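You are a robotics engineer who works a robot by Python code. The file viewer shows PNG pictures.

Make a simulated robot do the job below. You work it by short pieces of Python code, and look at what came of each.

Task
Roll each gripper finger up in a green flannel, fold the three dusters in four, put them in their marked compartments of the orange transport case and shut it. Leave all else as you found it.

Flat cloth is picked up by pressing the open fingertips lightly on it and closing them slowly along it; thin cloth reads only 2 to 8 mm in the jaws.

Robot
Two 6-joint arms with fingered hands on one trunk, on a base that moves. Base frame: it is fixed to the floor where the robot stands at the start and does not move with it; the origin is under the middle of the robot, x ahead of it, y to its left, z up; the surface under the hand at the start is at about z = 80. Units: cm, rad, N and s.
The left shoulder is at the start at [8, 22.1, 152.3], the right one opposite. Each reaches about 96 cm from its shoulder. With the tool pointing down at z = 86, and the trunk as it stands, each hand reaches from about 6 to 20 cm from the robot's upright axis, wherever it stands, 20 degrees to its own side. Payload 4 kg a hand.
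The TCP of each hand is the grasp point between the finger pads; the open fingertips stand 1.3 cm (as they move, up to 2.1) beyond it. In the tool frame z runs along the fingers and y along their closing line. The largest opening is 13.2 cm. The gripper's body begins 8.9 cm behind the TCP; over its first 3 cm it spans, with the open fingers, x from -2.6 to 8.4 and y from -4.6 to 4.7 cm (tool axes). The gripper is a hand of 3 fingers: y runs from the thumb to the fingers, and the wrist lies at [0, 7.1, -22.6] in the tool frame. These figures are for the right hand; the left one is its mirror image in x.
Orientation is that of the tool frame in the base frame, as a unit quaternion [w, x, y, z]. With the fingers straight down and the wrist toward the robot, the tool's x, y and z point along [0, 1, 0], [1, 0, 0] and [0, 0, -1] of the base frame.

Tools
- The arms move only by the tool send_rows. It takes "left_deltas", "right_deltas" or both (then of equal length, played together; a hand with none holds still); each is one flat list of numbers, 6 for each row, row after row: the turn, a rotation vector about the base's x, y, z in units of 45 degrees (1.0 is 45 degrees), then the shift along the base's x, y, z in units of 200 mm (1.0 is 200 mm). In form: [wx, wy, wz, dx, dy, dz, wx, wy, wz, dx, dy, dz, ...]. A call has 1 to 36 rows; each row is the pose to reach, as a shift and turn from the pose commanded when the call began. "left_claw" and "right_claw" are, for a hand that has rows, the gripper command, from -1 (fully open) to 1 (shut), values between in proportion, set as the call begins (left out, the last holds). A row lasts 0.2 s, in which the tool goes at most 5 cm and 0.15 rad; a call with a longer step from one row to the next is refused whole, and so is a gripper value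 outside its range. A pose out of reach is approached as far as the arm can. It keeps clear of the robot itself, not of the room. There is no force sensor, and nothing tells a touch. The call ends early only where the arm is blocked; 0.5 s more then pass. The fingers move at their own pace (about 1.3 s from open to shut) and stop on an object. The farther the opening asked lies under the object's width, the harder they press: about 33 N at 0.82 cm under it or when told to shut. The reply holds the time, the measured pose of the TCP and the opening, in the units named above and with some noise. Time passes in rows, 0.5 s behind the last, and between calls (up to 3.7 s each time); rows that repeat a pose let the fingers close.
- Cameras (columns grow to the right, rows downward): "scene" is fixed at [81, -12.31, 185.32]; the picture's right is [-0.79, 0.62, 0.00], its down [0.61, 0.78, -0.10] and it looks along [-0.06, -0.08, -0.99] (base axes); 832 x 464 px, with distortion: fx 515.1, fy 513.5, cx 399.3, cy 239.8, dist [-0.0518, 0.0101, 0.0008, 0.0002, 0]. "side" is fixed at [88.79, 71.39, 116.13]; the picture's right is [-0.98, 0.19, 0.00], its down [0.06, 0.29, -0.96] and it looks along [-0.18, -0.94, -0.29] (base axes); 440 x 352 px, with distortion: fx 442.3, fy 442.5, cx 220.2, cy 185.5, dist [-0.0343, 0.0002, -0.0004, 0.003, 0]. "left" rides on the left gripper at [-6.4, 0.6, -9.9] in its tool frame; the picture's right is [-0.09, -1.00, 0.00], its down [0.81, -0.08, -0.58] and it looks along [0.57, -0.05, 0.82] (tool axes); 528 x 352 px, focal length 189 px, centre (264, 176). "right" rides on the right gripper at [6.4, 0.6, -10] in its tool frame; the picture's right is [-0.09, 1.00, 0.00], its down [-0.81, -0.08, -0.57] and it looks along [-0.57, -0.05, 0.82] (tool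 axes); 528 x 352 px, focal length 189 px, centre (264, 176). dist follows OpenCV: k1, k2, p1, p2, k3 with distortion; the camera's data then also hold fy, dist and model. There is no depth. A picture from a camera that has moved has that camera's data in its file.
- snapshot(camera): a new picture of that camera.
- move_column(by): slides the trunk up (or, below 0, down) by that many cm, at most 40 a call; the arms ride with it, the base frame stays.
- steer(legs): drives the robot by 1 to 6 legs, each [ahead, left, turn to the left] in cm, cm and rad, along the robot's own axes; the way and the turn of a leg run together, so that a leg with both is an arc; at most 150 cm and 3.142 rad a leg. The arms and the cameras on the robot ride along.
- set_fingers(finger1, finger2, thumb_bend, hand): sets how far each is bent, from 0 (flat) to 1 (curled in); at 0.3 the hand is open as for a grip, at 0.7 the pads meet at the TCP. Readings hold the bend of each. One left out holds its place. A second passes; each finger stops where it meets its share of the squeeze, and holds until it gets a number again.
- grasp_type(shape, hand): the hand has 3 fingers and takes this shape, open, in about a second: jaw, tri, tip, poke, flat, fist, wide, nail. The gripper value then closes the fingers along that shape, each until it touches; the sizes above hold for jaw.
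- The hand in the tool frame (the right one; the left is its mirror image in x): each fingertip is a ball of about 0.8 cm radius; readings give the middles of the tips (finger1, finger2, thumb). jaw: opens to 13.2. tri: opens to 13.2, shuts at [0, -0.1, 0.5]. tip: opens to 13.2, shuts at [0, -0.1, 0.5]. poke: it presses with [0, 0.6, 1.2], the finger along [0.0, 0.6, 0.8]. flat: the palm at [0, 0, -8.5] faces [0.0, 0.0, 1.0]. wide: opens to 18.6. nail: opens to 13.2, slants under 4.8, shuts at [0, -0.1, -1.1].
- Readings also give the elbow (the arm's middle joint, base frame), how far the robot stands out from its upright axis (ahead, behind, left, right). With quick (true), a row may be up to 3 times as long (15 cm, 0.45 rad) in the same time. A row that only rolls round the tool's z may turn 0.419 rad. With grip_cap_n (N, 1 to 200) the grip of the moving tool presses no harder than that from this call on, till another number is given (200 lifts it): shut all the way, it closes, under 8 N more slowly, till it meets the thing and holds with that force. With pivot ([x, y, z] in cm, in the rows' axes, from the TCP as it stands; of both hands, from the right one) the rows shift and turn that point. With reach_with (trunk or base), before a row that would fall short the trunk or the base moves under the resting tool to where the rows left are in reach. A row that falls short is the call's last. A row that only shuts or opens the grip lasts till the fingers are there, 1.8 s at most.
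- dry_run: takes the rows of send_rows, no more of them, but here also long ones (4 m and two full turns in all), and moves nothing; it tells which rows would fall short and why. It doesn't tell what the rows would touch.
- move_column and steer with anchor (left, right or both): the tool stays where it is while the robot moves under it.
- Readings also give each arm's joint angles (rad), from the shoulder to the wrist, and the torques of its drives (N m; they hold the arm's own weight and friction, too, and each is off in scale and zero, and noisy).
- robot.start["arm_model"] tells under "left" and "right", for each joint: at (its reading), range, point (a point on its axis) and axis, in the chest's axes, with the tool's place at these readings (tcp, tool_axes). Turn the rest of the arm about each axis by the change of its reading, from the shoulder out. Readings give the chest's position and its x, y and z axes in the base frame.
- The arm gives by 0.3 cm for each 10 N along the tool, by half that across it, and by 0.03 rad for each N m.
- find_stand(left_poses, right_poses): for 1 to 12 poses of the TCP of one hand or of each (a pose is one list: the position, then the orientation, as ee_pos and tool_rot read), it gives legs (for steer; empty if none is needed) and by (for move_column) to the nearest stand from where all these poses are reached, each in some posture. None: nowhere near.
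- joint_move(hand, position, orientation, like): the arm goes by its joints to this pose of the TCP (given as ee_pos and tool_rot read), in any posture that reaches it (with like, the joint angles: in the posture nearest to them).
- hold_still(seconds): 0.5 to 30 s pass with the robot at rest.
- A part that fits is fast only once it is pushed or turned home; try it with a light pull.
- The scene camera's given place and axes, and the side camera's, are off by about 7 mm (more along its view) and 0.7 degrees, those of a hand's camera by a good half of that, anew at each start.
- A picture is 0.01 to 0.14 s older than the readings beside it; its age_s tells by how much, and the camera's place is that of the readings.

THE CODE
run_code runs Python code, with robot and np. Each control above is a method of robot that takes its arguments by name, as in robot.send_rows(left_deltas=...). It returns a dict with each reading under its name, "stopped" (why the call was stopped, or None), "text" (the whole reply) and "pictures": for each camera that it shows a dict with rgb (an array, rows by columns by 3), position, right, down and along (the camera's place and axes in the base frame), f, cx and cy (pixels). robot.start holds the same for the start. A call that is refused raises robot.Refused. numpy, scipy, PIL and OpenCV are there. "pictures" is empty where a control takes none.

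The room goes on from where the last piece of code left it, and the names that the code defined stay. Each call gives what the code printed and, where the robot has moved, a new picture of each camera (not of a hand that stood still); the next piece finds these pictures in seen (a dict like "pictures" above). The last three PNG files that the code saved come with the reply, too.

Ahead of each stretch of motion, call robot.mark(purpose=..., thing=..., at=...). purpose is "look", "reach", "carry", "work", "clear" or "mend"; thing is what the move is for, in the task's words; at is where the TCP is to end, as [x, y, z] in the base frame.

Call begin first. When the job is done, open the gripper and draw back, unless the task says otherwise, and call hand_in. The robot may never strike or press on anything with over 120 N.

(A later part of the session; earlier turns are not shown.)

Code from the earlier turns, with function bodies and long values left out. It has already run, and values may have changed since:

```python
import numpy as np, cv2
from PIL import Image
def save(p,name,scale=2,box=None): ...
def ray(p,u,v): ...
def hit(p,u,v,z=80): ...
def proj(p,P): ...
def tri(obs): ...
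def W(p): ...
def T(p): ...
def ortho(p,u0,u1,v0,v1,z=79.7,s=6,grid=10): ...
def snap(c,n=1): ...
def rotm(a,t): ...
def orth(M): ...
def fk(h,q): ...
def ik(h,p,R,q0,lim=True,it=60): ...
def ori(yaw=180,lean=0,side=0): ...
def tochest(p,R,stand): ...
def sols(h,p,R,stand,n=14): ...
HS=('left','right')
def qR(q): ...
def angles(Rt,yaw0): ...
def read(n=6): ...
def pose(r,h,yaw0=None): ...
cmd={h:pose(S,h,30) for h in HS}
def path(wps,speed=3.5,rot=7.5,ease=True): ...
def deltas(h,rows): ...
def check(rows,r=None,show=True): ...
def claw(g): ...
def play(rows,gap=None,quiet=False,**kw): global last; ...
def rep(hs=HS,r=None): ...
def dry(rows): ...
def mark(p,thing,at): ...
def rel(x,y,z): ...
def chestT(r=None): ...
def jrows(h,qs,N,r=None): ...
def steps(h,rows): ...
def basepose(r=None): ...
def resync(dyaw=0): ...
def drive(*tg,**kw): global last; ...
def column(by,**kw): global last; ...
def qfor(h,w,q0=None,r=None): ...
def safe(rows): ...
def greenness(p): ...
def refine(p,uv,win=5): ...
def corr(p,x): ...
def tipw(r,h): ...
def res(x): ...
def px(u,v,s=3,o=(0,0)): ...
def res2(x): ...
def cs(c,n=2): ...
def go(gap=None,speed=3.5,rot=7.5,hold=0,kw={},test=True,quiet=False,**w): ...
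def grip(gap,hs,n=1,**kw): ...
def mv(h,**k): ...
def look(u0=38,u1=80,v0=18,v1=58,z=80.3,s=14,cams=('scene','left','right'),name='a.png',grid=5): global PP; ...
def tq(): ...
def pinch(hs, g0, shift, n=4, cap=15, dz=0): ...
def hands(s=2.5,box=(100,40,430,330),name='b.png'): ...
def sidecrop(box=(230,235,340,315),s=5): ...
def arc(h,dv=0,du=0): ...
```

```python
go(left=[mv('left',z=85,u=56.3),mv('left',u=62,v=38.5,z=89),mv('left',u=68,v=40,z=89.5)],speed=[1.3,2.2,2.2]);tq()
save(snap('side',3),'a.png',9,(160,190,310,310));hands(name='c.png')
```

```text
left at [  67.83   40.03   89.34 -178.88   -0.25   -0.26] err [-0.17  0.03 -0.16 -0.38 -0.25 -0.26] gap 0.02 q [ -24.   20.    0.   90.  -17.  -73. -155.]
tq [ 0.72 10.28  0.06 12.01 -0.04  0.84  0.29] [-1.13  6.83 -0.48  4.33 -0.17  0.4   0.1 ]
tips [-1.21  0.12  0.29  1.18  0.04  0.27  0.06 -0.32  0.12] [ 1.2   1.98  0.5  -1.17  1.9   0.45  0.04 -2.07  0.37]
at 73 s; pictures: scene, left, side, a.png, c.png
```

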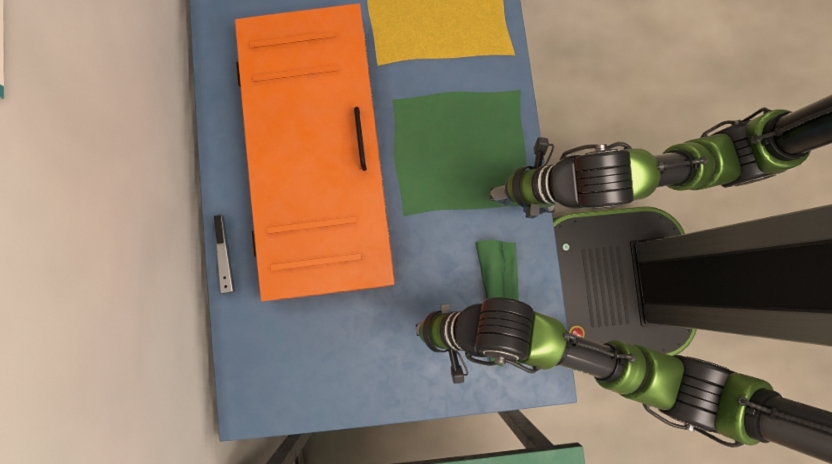

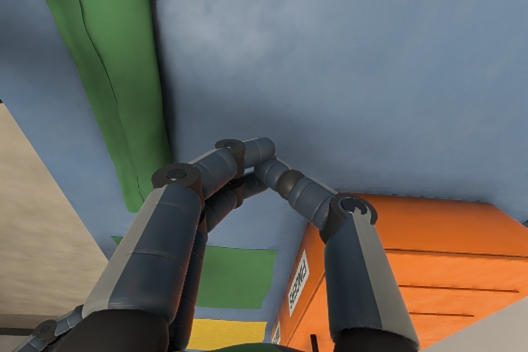

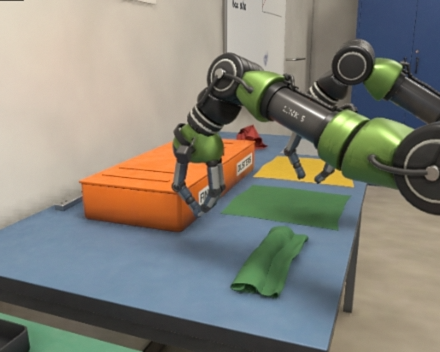

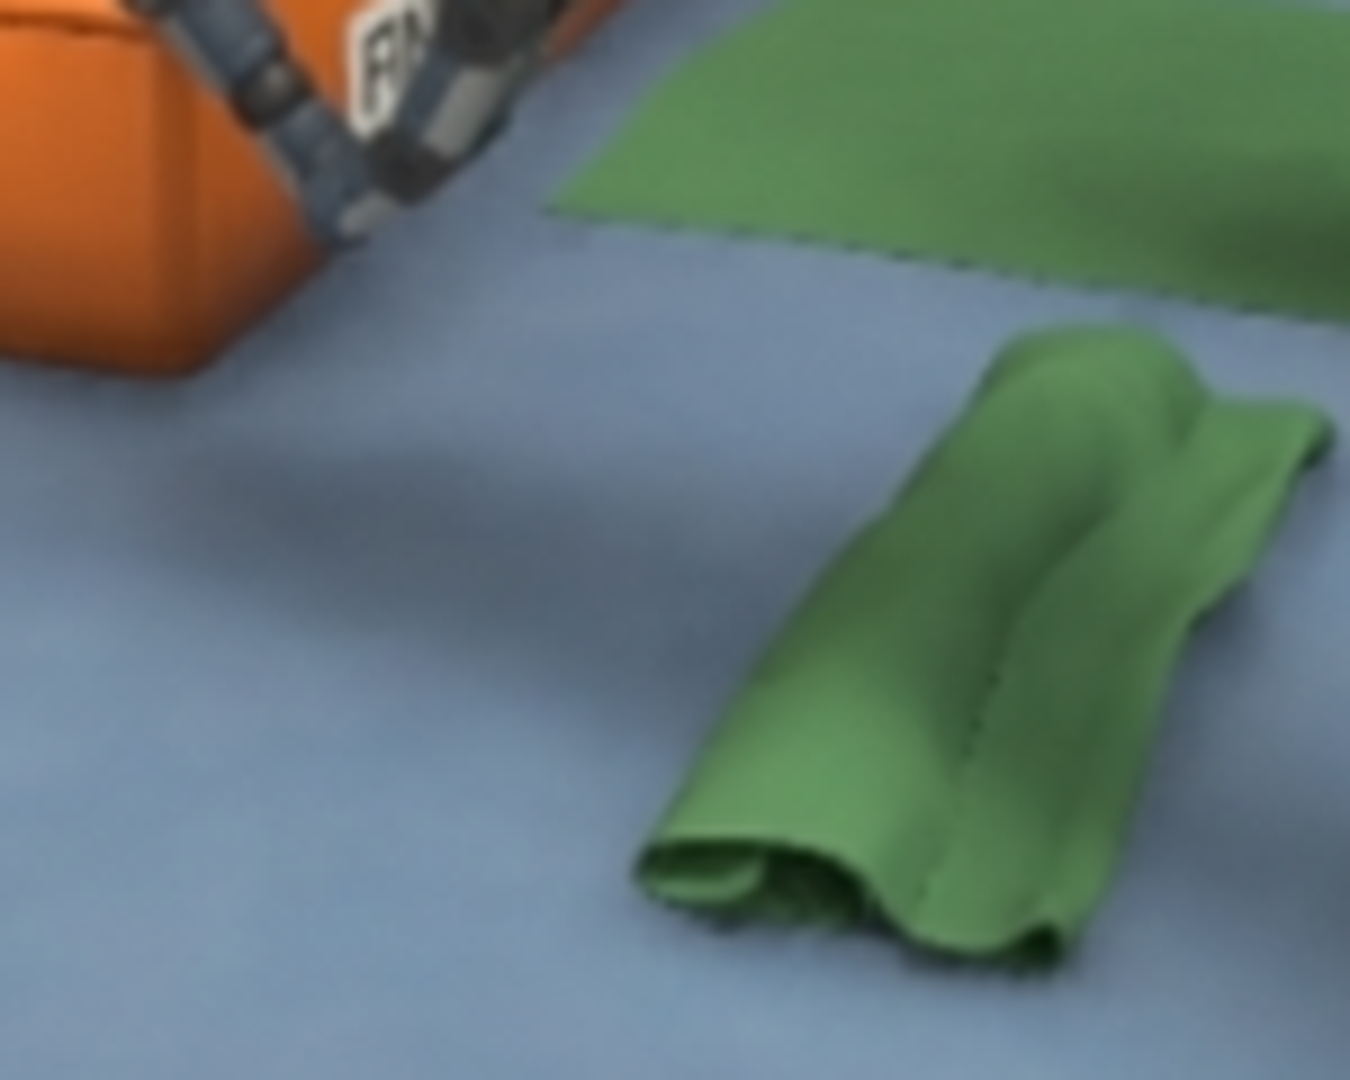

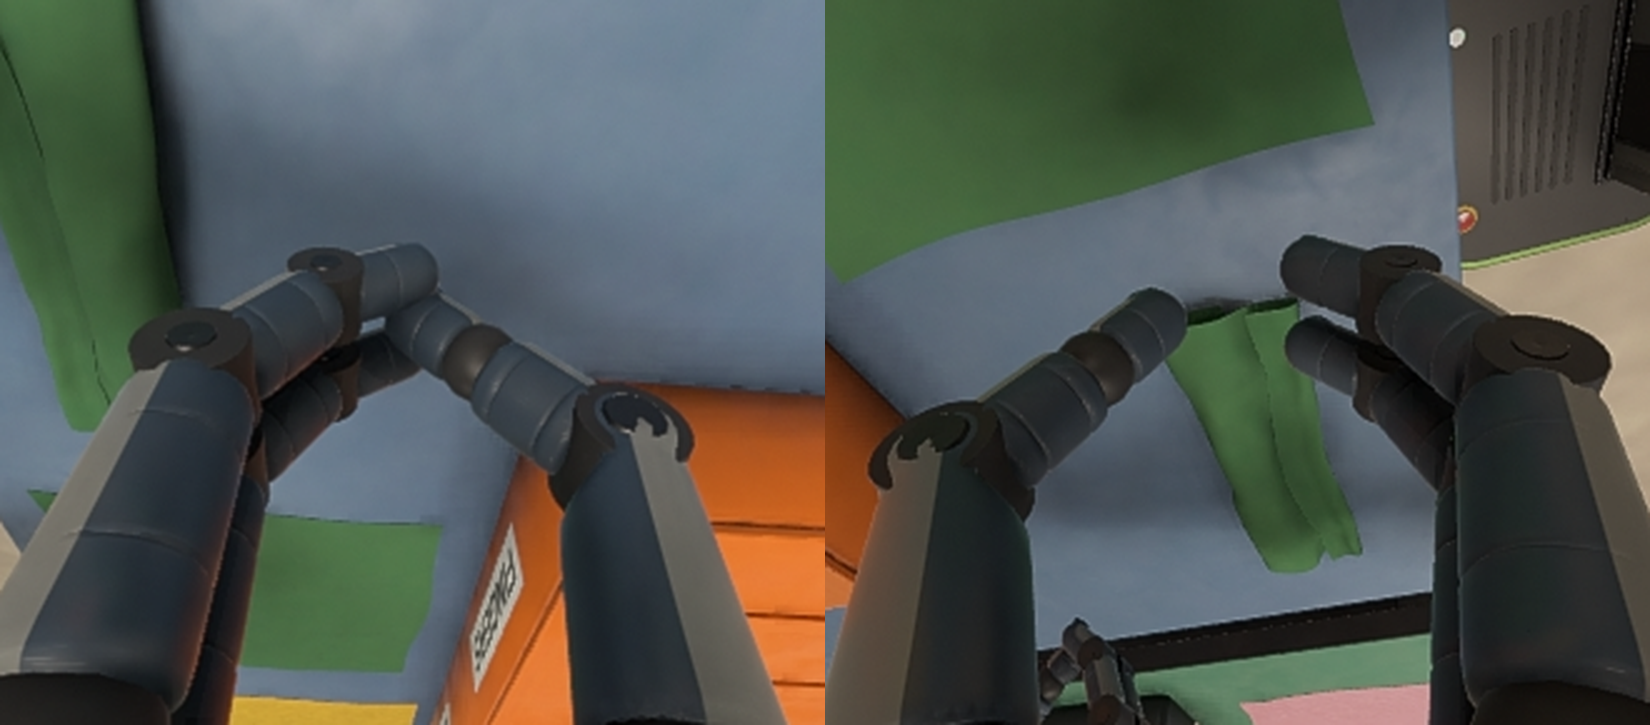

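```python
mark('mend','first rolled finger',[55.7,37.2,81.3])
go(left=[[60,38.3,88,-178.5,0,0],[55.9,37.1,85,-178.5,-3,0],[55.8,37.1,81.3,-178.5,-3,0]],gap={'left':4.0},speed=[3,2.5,1.2]);tq()
grip(0,['left'],grip_cap_n=40);tq()
f1=sidecrop((210,215,330,310),6);h1=snap('left')['rgb']
go(left=[mv('left',z=82.0)],speed=0.25,test=False);tq()
f2=sidecrop((210,215,330,310),6);h2=snap('left')['rgb']
Image.fromarray(np.hstack([f1,f2])).save('a.png');save(np.hstack([h1[:,100:430],h2[:,100:430]]),'b.png',2.4)
```

```text
left at [  55.9    37.19   81.46 -178.62   -2.82   -0.08] err [ 0.1   0.09  0.16 -0.12  0.18 -0.08] gap 3.91 q [ -34.    5.    0.   96.  -22.  -71. -143.]
tq [0.15 4.59 0.13 9.02 0.23 0.45 0.3 ] [-0.99  6.97 -0.51  4.23 -0.16  0.47  0.11]
tips [-1.27  2.63  0.51  1.2   2.8   0.41 -0.03 -2.79  0.43] [ 1.2   1.98  0.5  -1.17  1.9   0.45  0.04 -2.07  0.37]
left at [  55.92   37.21   81.42 -178.62   -2.62    0.03] err [ 0.12  0.11  0.12 -0.12  0.38  0.03] gap 2.5 q [ -34.    5.    0.   96.  -22.  -71. -143.]
tq [ 0.55  4.77 -0.15  8.17  0.39 -0.39  0.16] [-1.08  6.56 -0.46  4.56 -0.17  0.41  0.12]
tips [-1.21  1.85  0.54  1.18  1.79  0.48  0.07 -2.24  0.37] [ 1.2   1.98  0.5  -1.17  1.9   0.45  0.04 -2.07  0.37]
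left at [  55.58   37.13   81.82 -178.57   -3.18   -0.14] err [-0.22  0.03 -0.18 -0.07 -0.18 -0.14] gap 1.97 q [ -34.    5.    0.   97.  -22.  -72. -144.]
tq [ 0.49  7.73 -0.41 13.28 -0.08  0.78  0.19] [-1.09  6.19 -0.43  4.7  -0.16  0.41  0.13]
tips [-1.24  1.51  0.63  1.1   1.43  0.64  0.06 -2.1   0.24] [ 1.2   1.98  0.5  -1.17  1.9   0.45  0.04 -2.07  0.37]
at 78 s; pictures: scene, left, side, a.png, b.png
```

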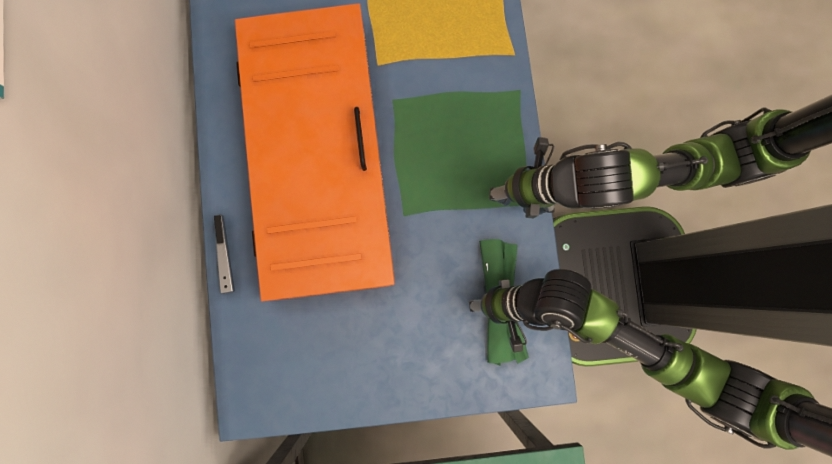

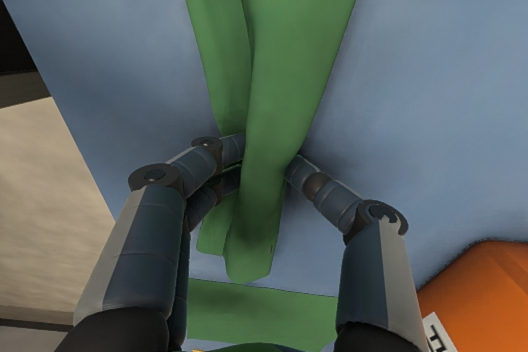

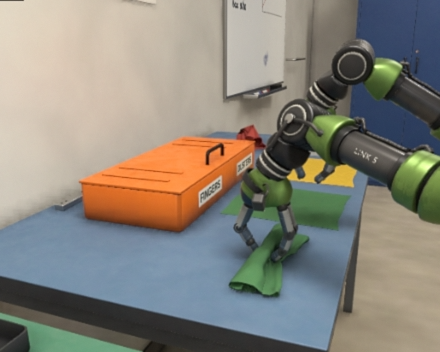

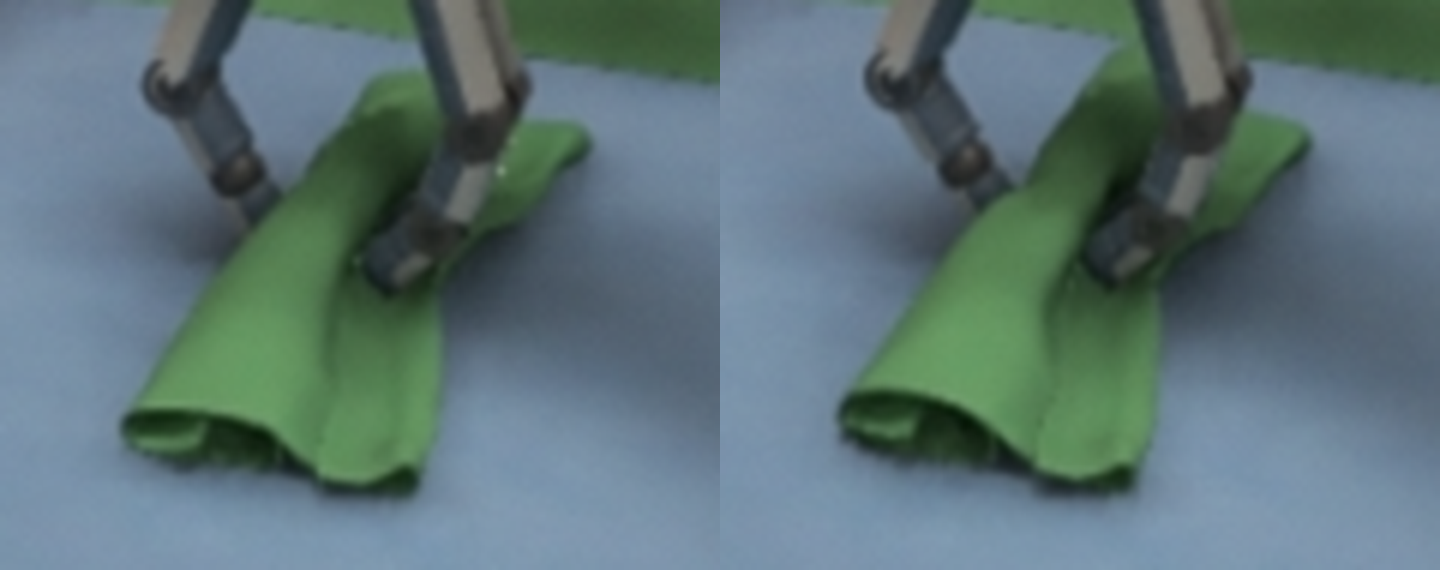

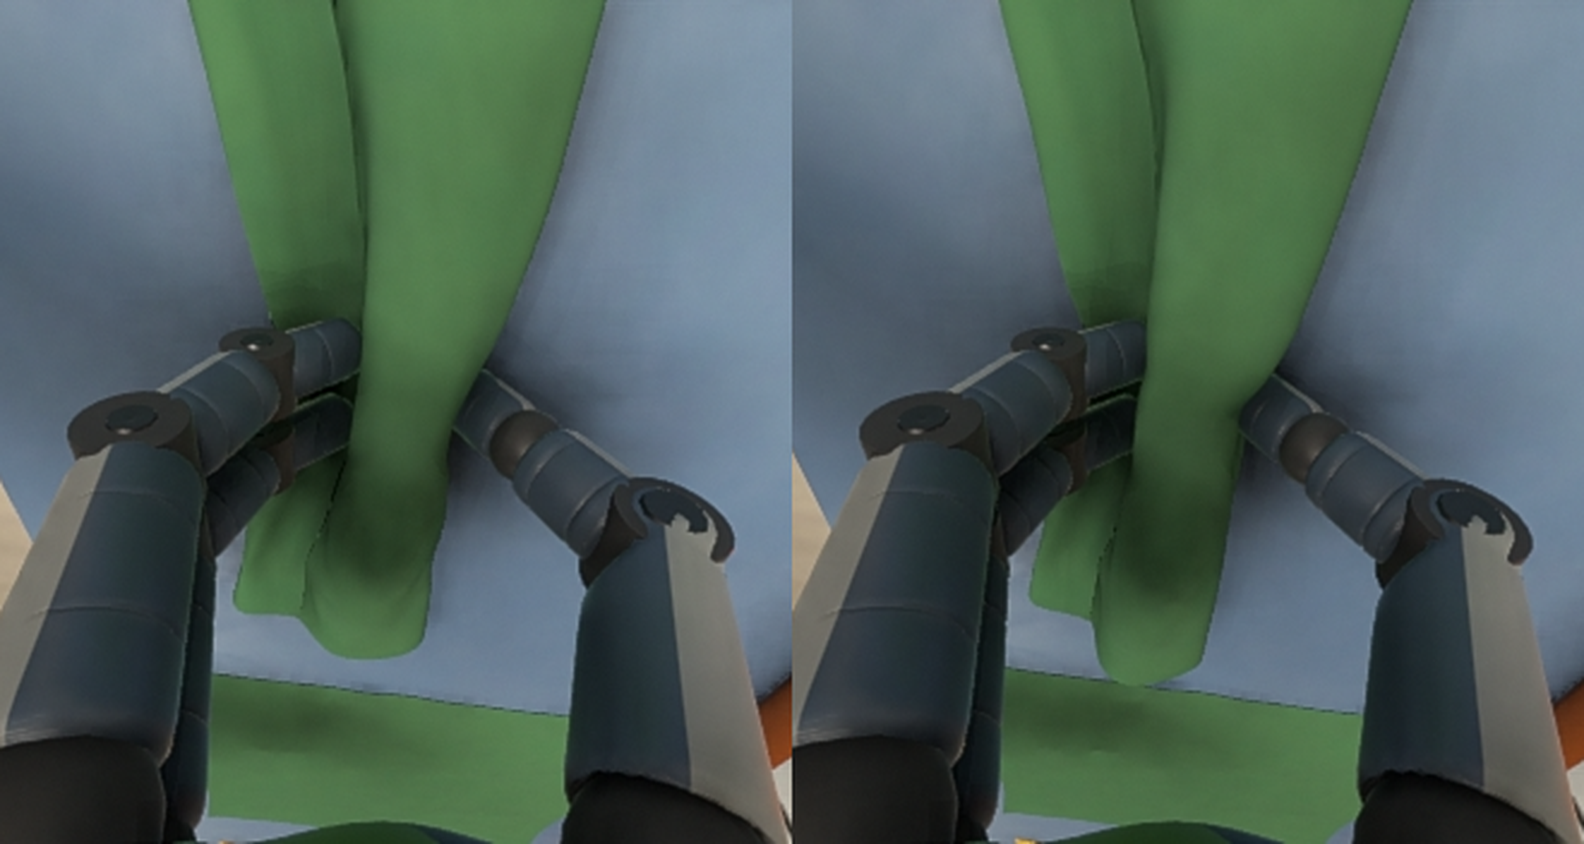

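```python
save(snap('scene',3),'a.png',9,(450,225,550,380));save(snap('side',3),'b.png',10,(210,210,330,310))
Image.fromarray(np.hstack([cv2.resize(snap('left',2)['rgb'][:,150:380],None,fx=3.3,fy=3.3,interpolation=cv2.INTER_CUBIC),cv2.resize(snap('right',2)['rgb'][120:296,220:335],None,fx=6.6,fy=6.6,interpolation=cv2.INTER_CUBIC)])).save('c.png')
```

```text
at 81 s; pictures: a.png, b.png, c.png
```

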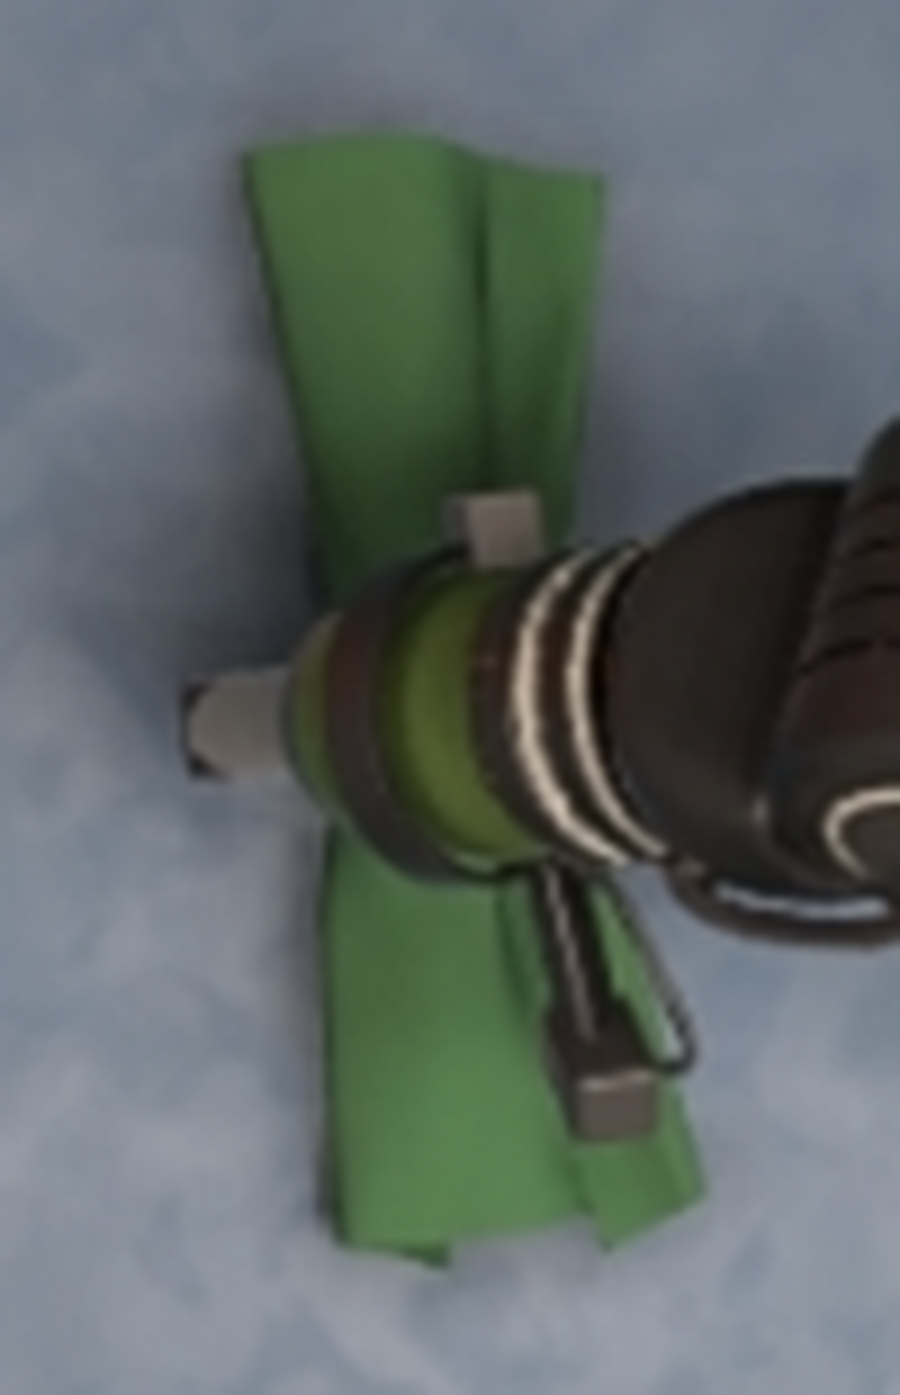

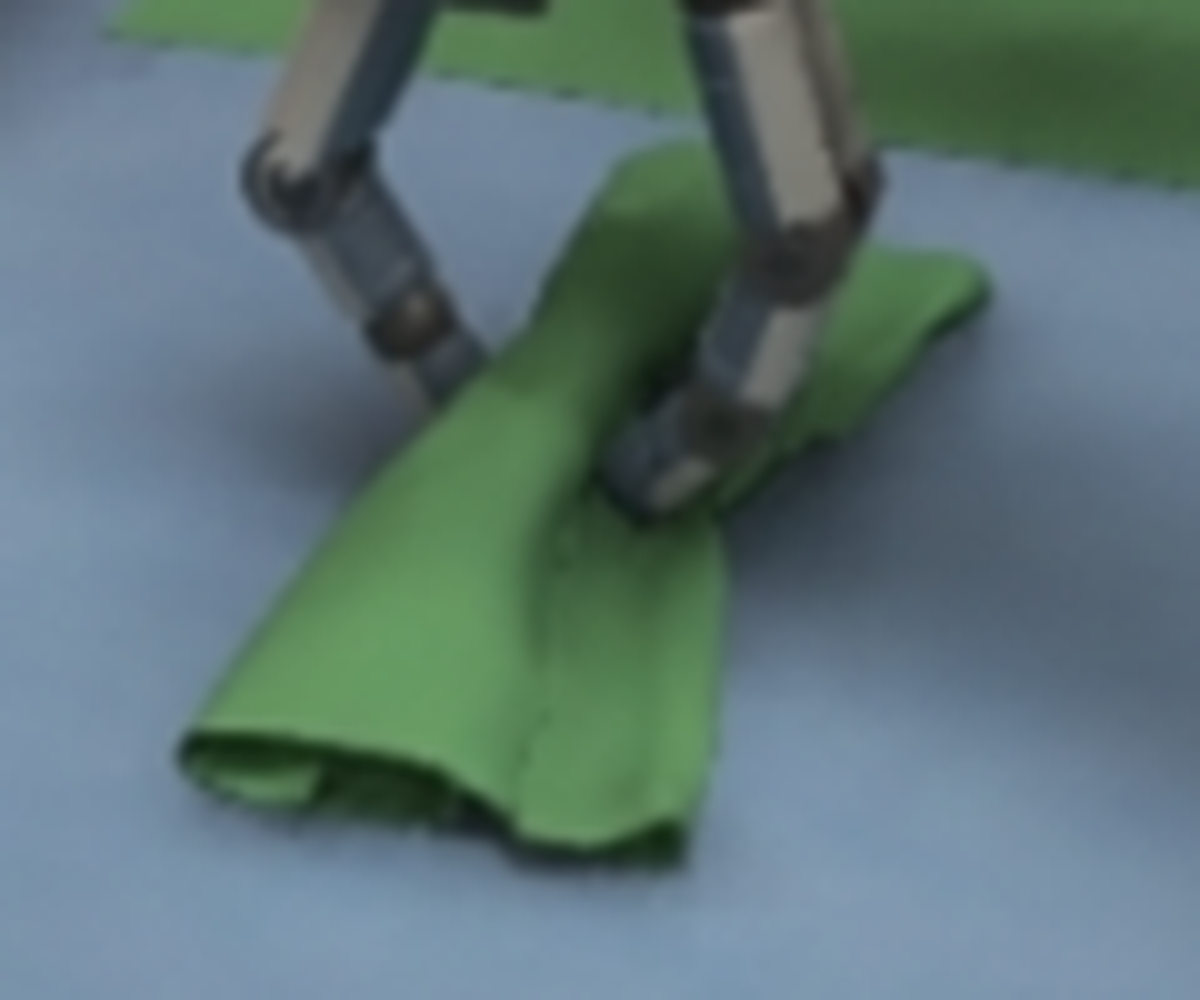

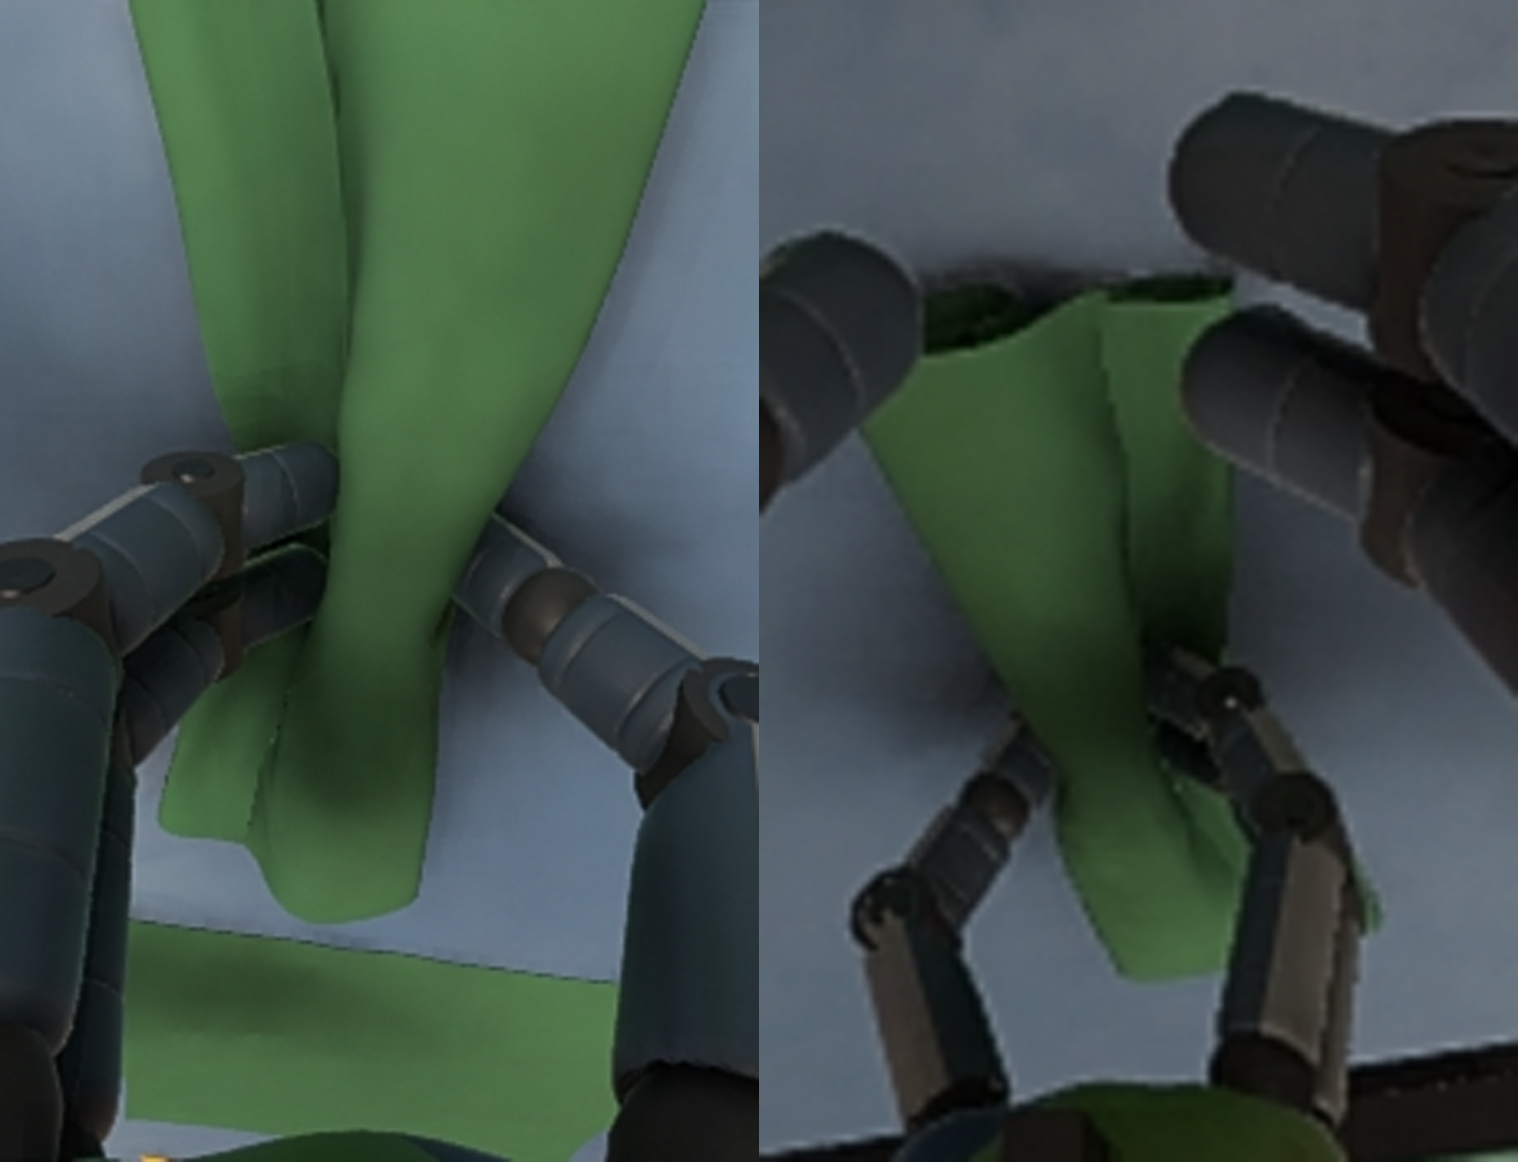

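```python
grip(0,['left'],grip_cap_n=7.5);tq()
f1=sidecrop((210,215,330,310),6);h1=snap('left')['rgb']
go(left=[mv('left',z=83.3)],speed=0.3,test=False);tq()
f2=sidecrop((210,215,330,310),6);h2=snap('left')['rgb']
Image.fromarray(np.hstack([f1,f2])).save('a.png');save(np.hstack([h1[:,100:430],h2[:,100:430]]),'b.png',2.4)
```

```text
left at [  55.74   37.16   81.9  -178.57   -3.18   -0.14] err [-0.06  0.06 -0.1  -0.07 -0.18 -0.14] gap 1.84 q [ -34.    5.    0.   97.  -22.  -72. -144.]
tq [ 0.49  7.17 -0.09 12.43 -0.02  0.67  0.2 ] [-1.15  6.78 -0.35  4.56 -0.17  0.38  0.11]
tips [-1.13  1.37  0.58  1.1   1.43  0.64  0.04 -2.13  0.42] [ 1.2   1.98  0.5  -1.17  1.9   0.45  0.04 -2.07  0.37]
left at [  55.55   37.12   83.3  -178.57   -3.18   -0.14] err [-0.25  0.02  0.   -0.07 -0.18 -0.14] gap 1.82 q [ -34.    6.    0.   99.  -21.  -74. -144.]
tq [ 0.27  8.03  0.43 13.14 -0.1   0.61  0.3 ] [-1.08  6.69 -0.38  4.49 -0.17  0.4   0.11]
tips [-1.22  1.31  0.55  1.16  1.36  0.58  0.04 -2.13  0.42] [ 1.2   1.98  0.5  -1.17  1.9   0.45  0.04 -2.07  0.37]
at 84 s; pictures: scene, left, side, a.png, b.png
```

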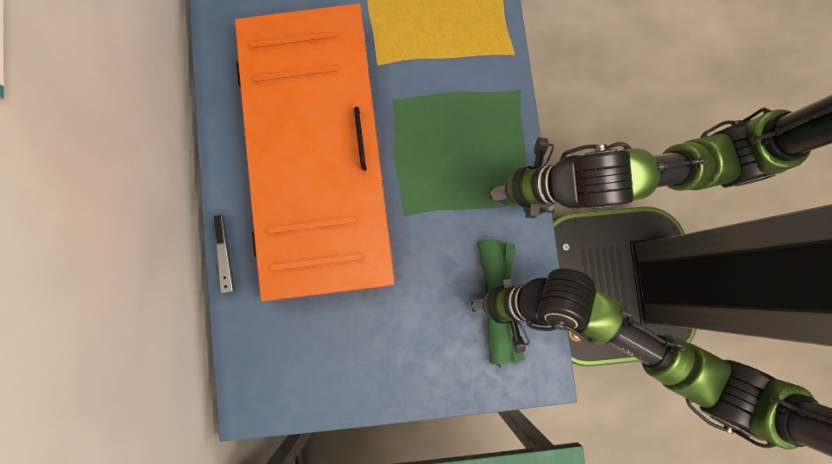

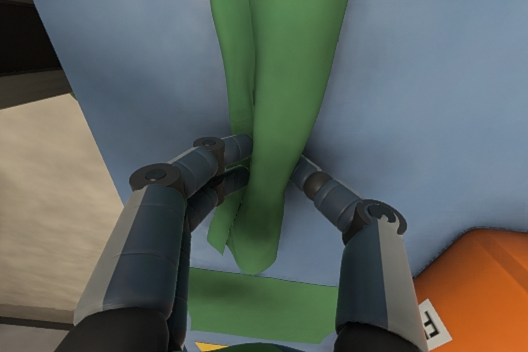

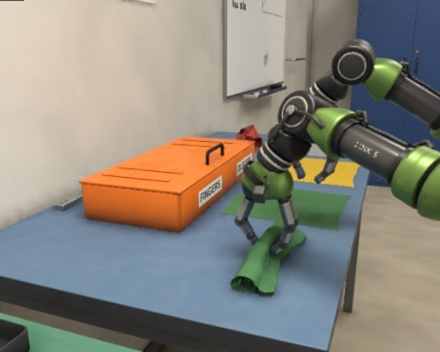

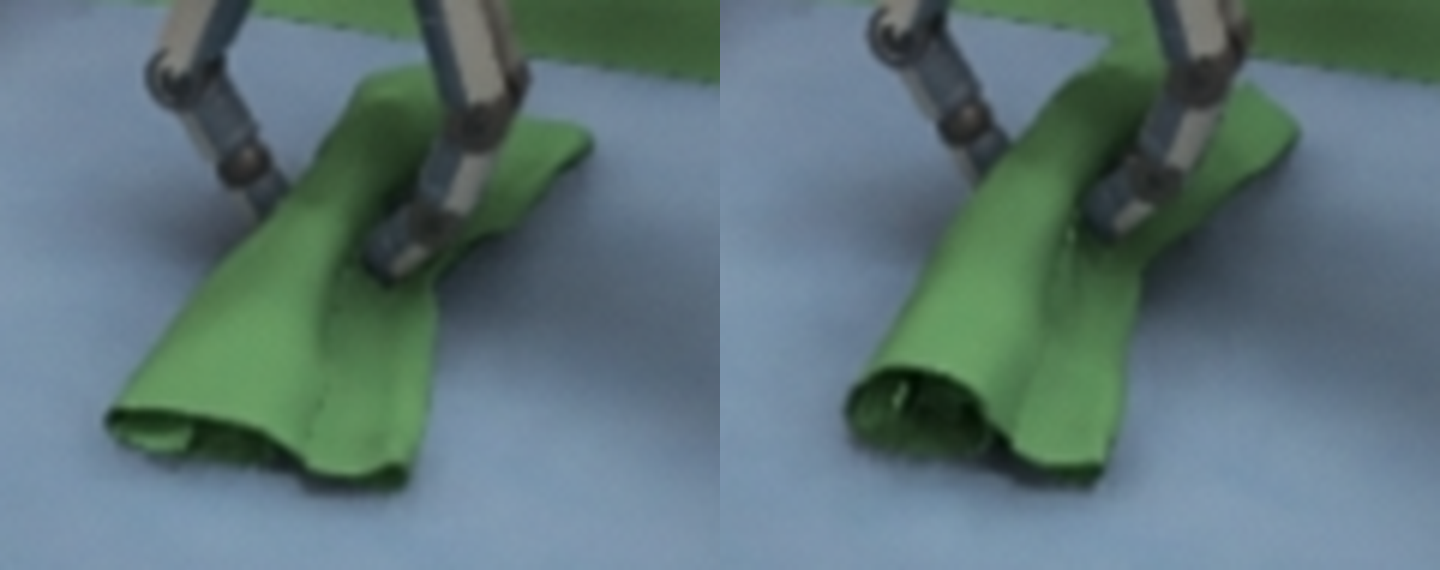

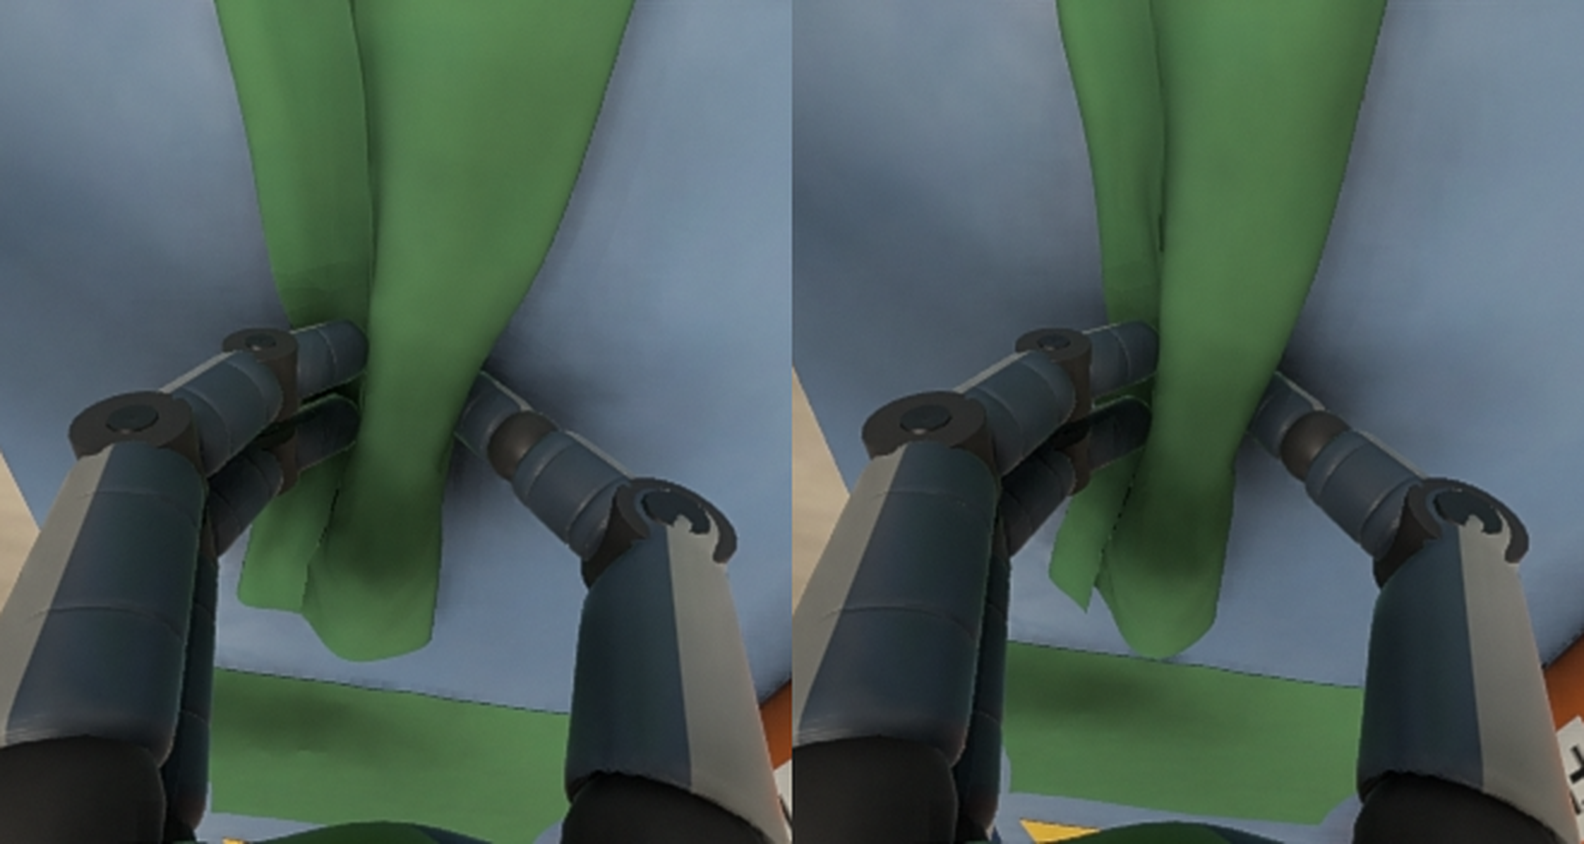

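```python
mark('work','tuck the loose end under the first roll',[64,39,87.5])
go(left=[mv('left',z=86,u=57),mv('left',u=64,v=39,z=87.8)],speed=[0.7,1.3]);tq()
save(snap('side',3),'a.png',9,(170,195,320,310));hands(name='c.png')
```

```text
left at [  63.9    38.96   87.79 -178.57   -3.18   -0.14] err [-0.1  -0.04 -0.01 -0.07 -0.18 -0.14] gap 0.08 q [ -26.   16.    0.   93.  -17.  -76. -153.]
tq [ 0.61 10.32  0.02 11.49  0.02  0.74  0.18] [-1.07  6.54 -0.34  4.44 -0.17  0.4   0.11]
tips [-1.2   0.48  0.48  1.22  0.62  0.5   0.02 -1.23  0.37] [ 1.2   1.98  0.5  -1.17  1.9   0.45  0.04 -2.07  0.37]
at 86 s; pictures: scene, left, side, a.png, c.png
```

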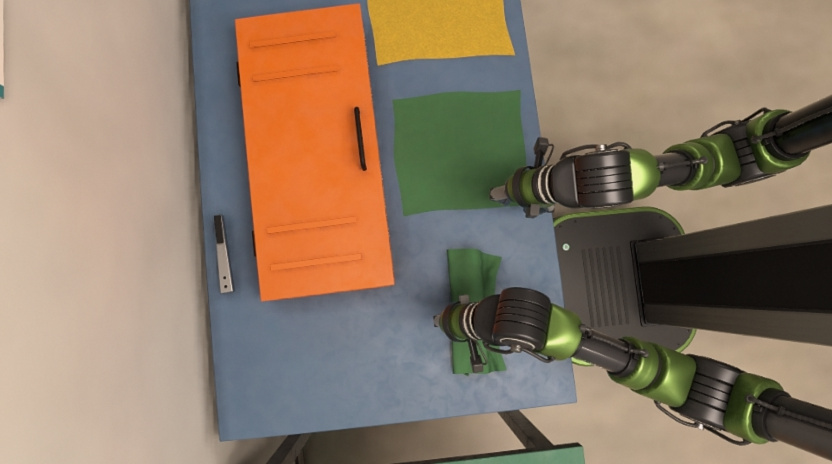

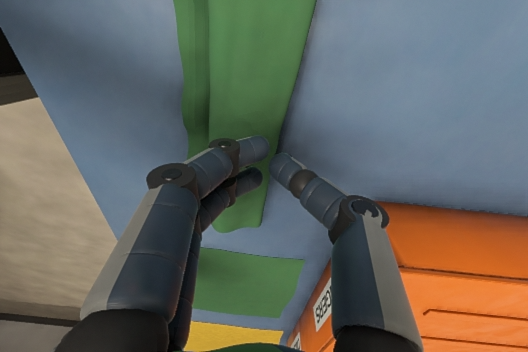

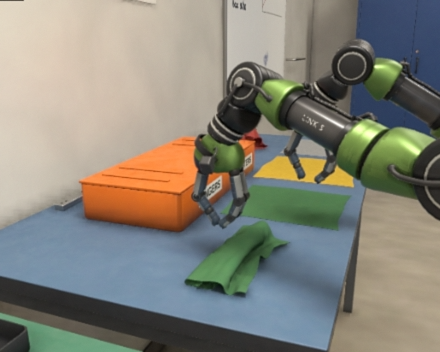

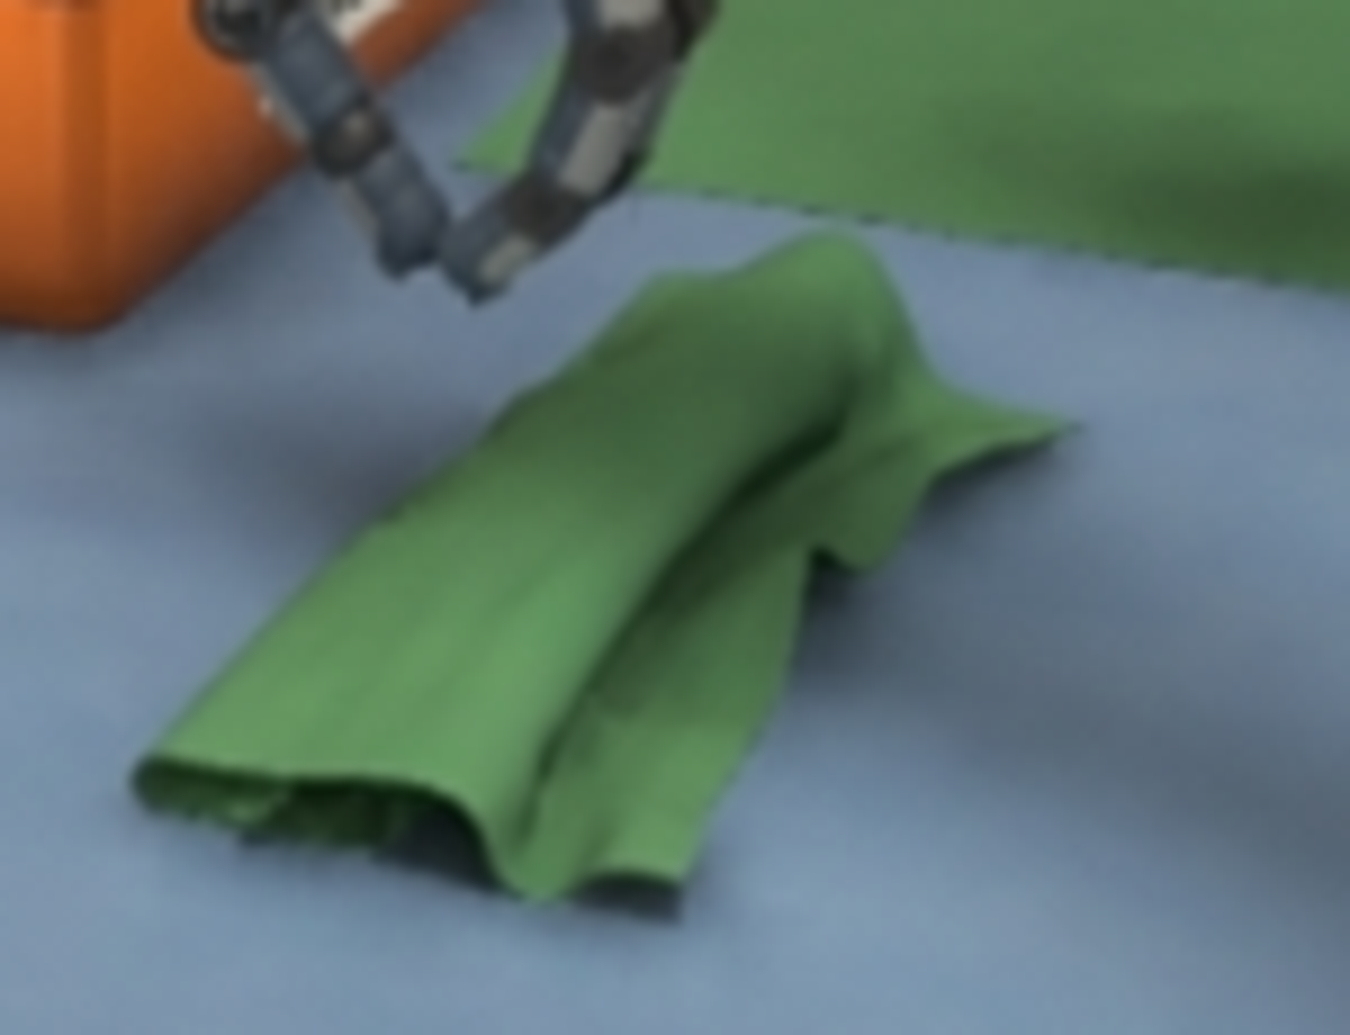

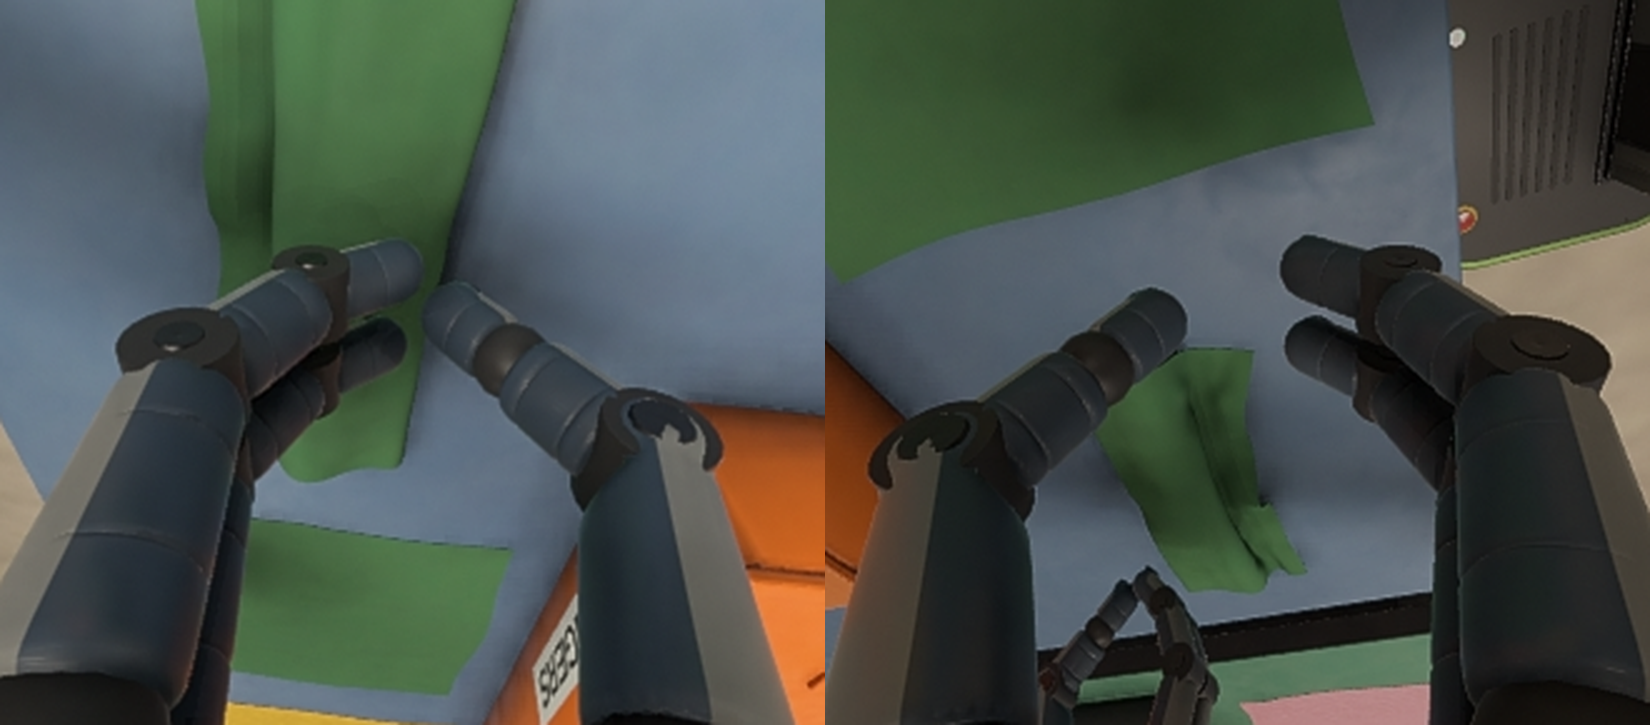

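```python
mark('mend','loose end of the first roll',[55,47,87])
go(left=[[59,44,88,-180,5,0],[55,48,87,-180,10,0]],right=[[53,25,90,175,5,0],[55,30,87,180,10,0]],gap=0.6,speed=2.5)
look(48,70,20,56,s=16,z=81);save(snap('side',3),'b.png',9,(170,200,320,315));hands(name='c.png',box=(100,0,430,330))
```

```text
left at [  54.84   47.99   87.03 -180.1    10.06    0.05] err [-0.16 -0.01  0.03 -0.1   0.06  0.05] gap 0.42 q [ -23.  -10.    0.  118.  -20.  -62. -155.]
right at [ 55.07  30.02  87.   180.06  10.07   0.04] err [0.07 0.02 0.   0.06 0.07 0.04] gap 0.56 q [ -26.   -8.    0.  117.  -22.  -63. -152.]
at 89 s; pictures: scene, right, left, side, a.png, b.png, c.png
```

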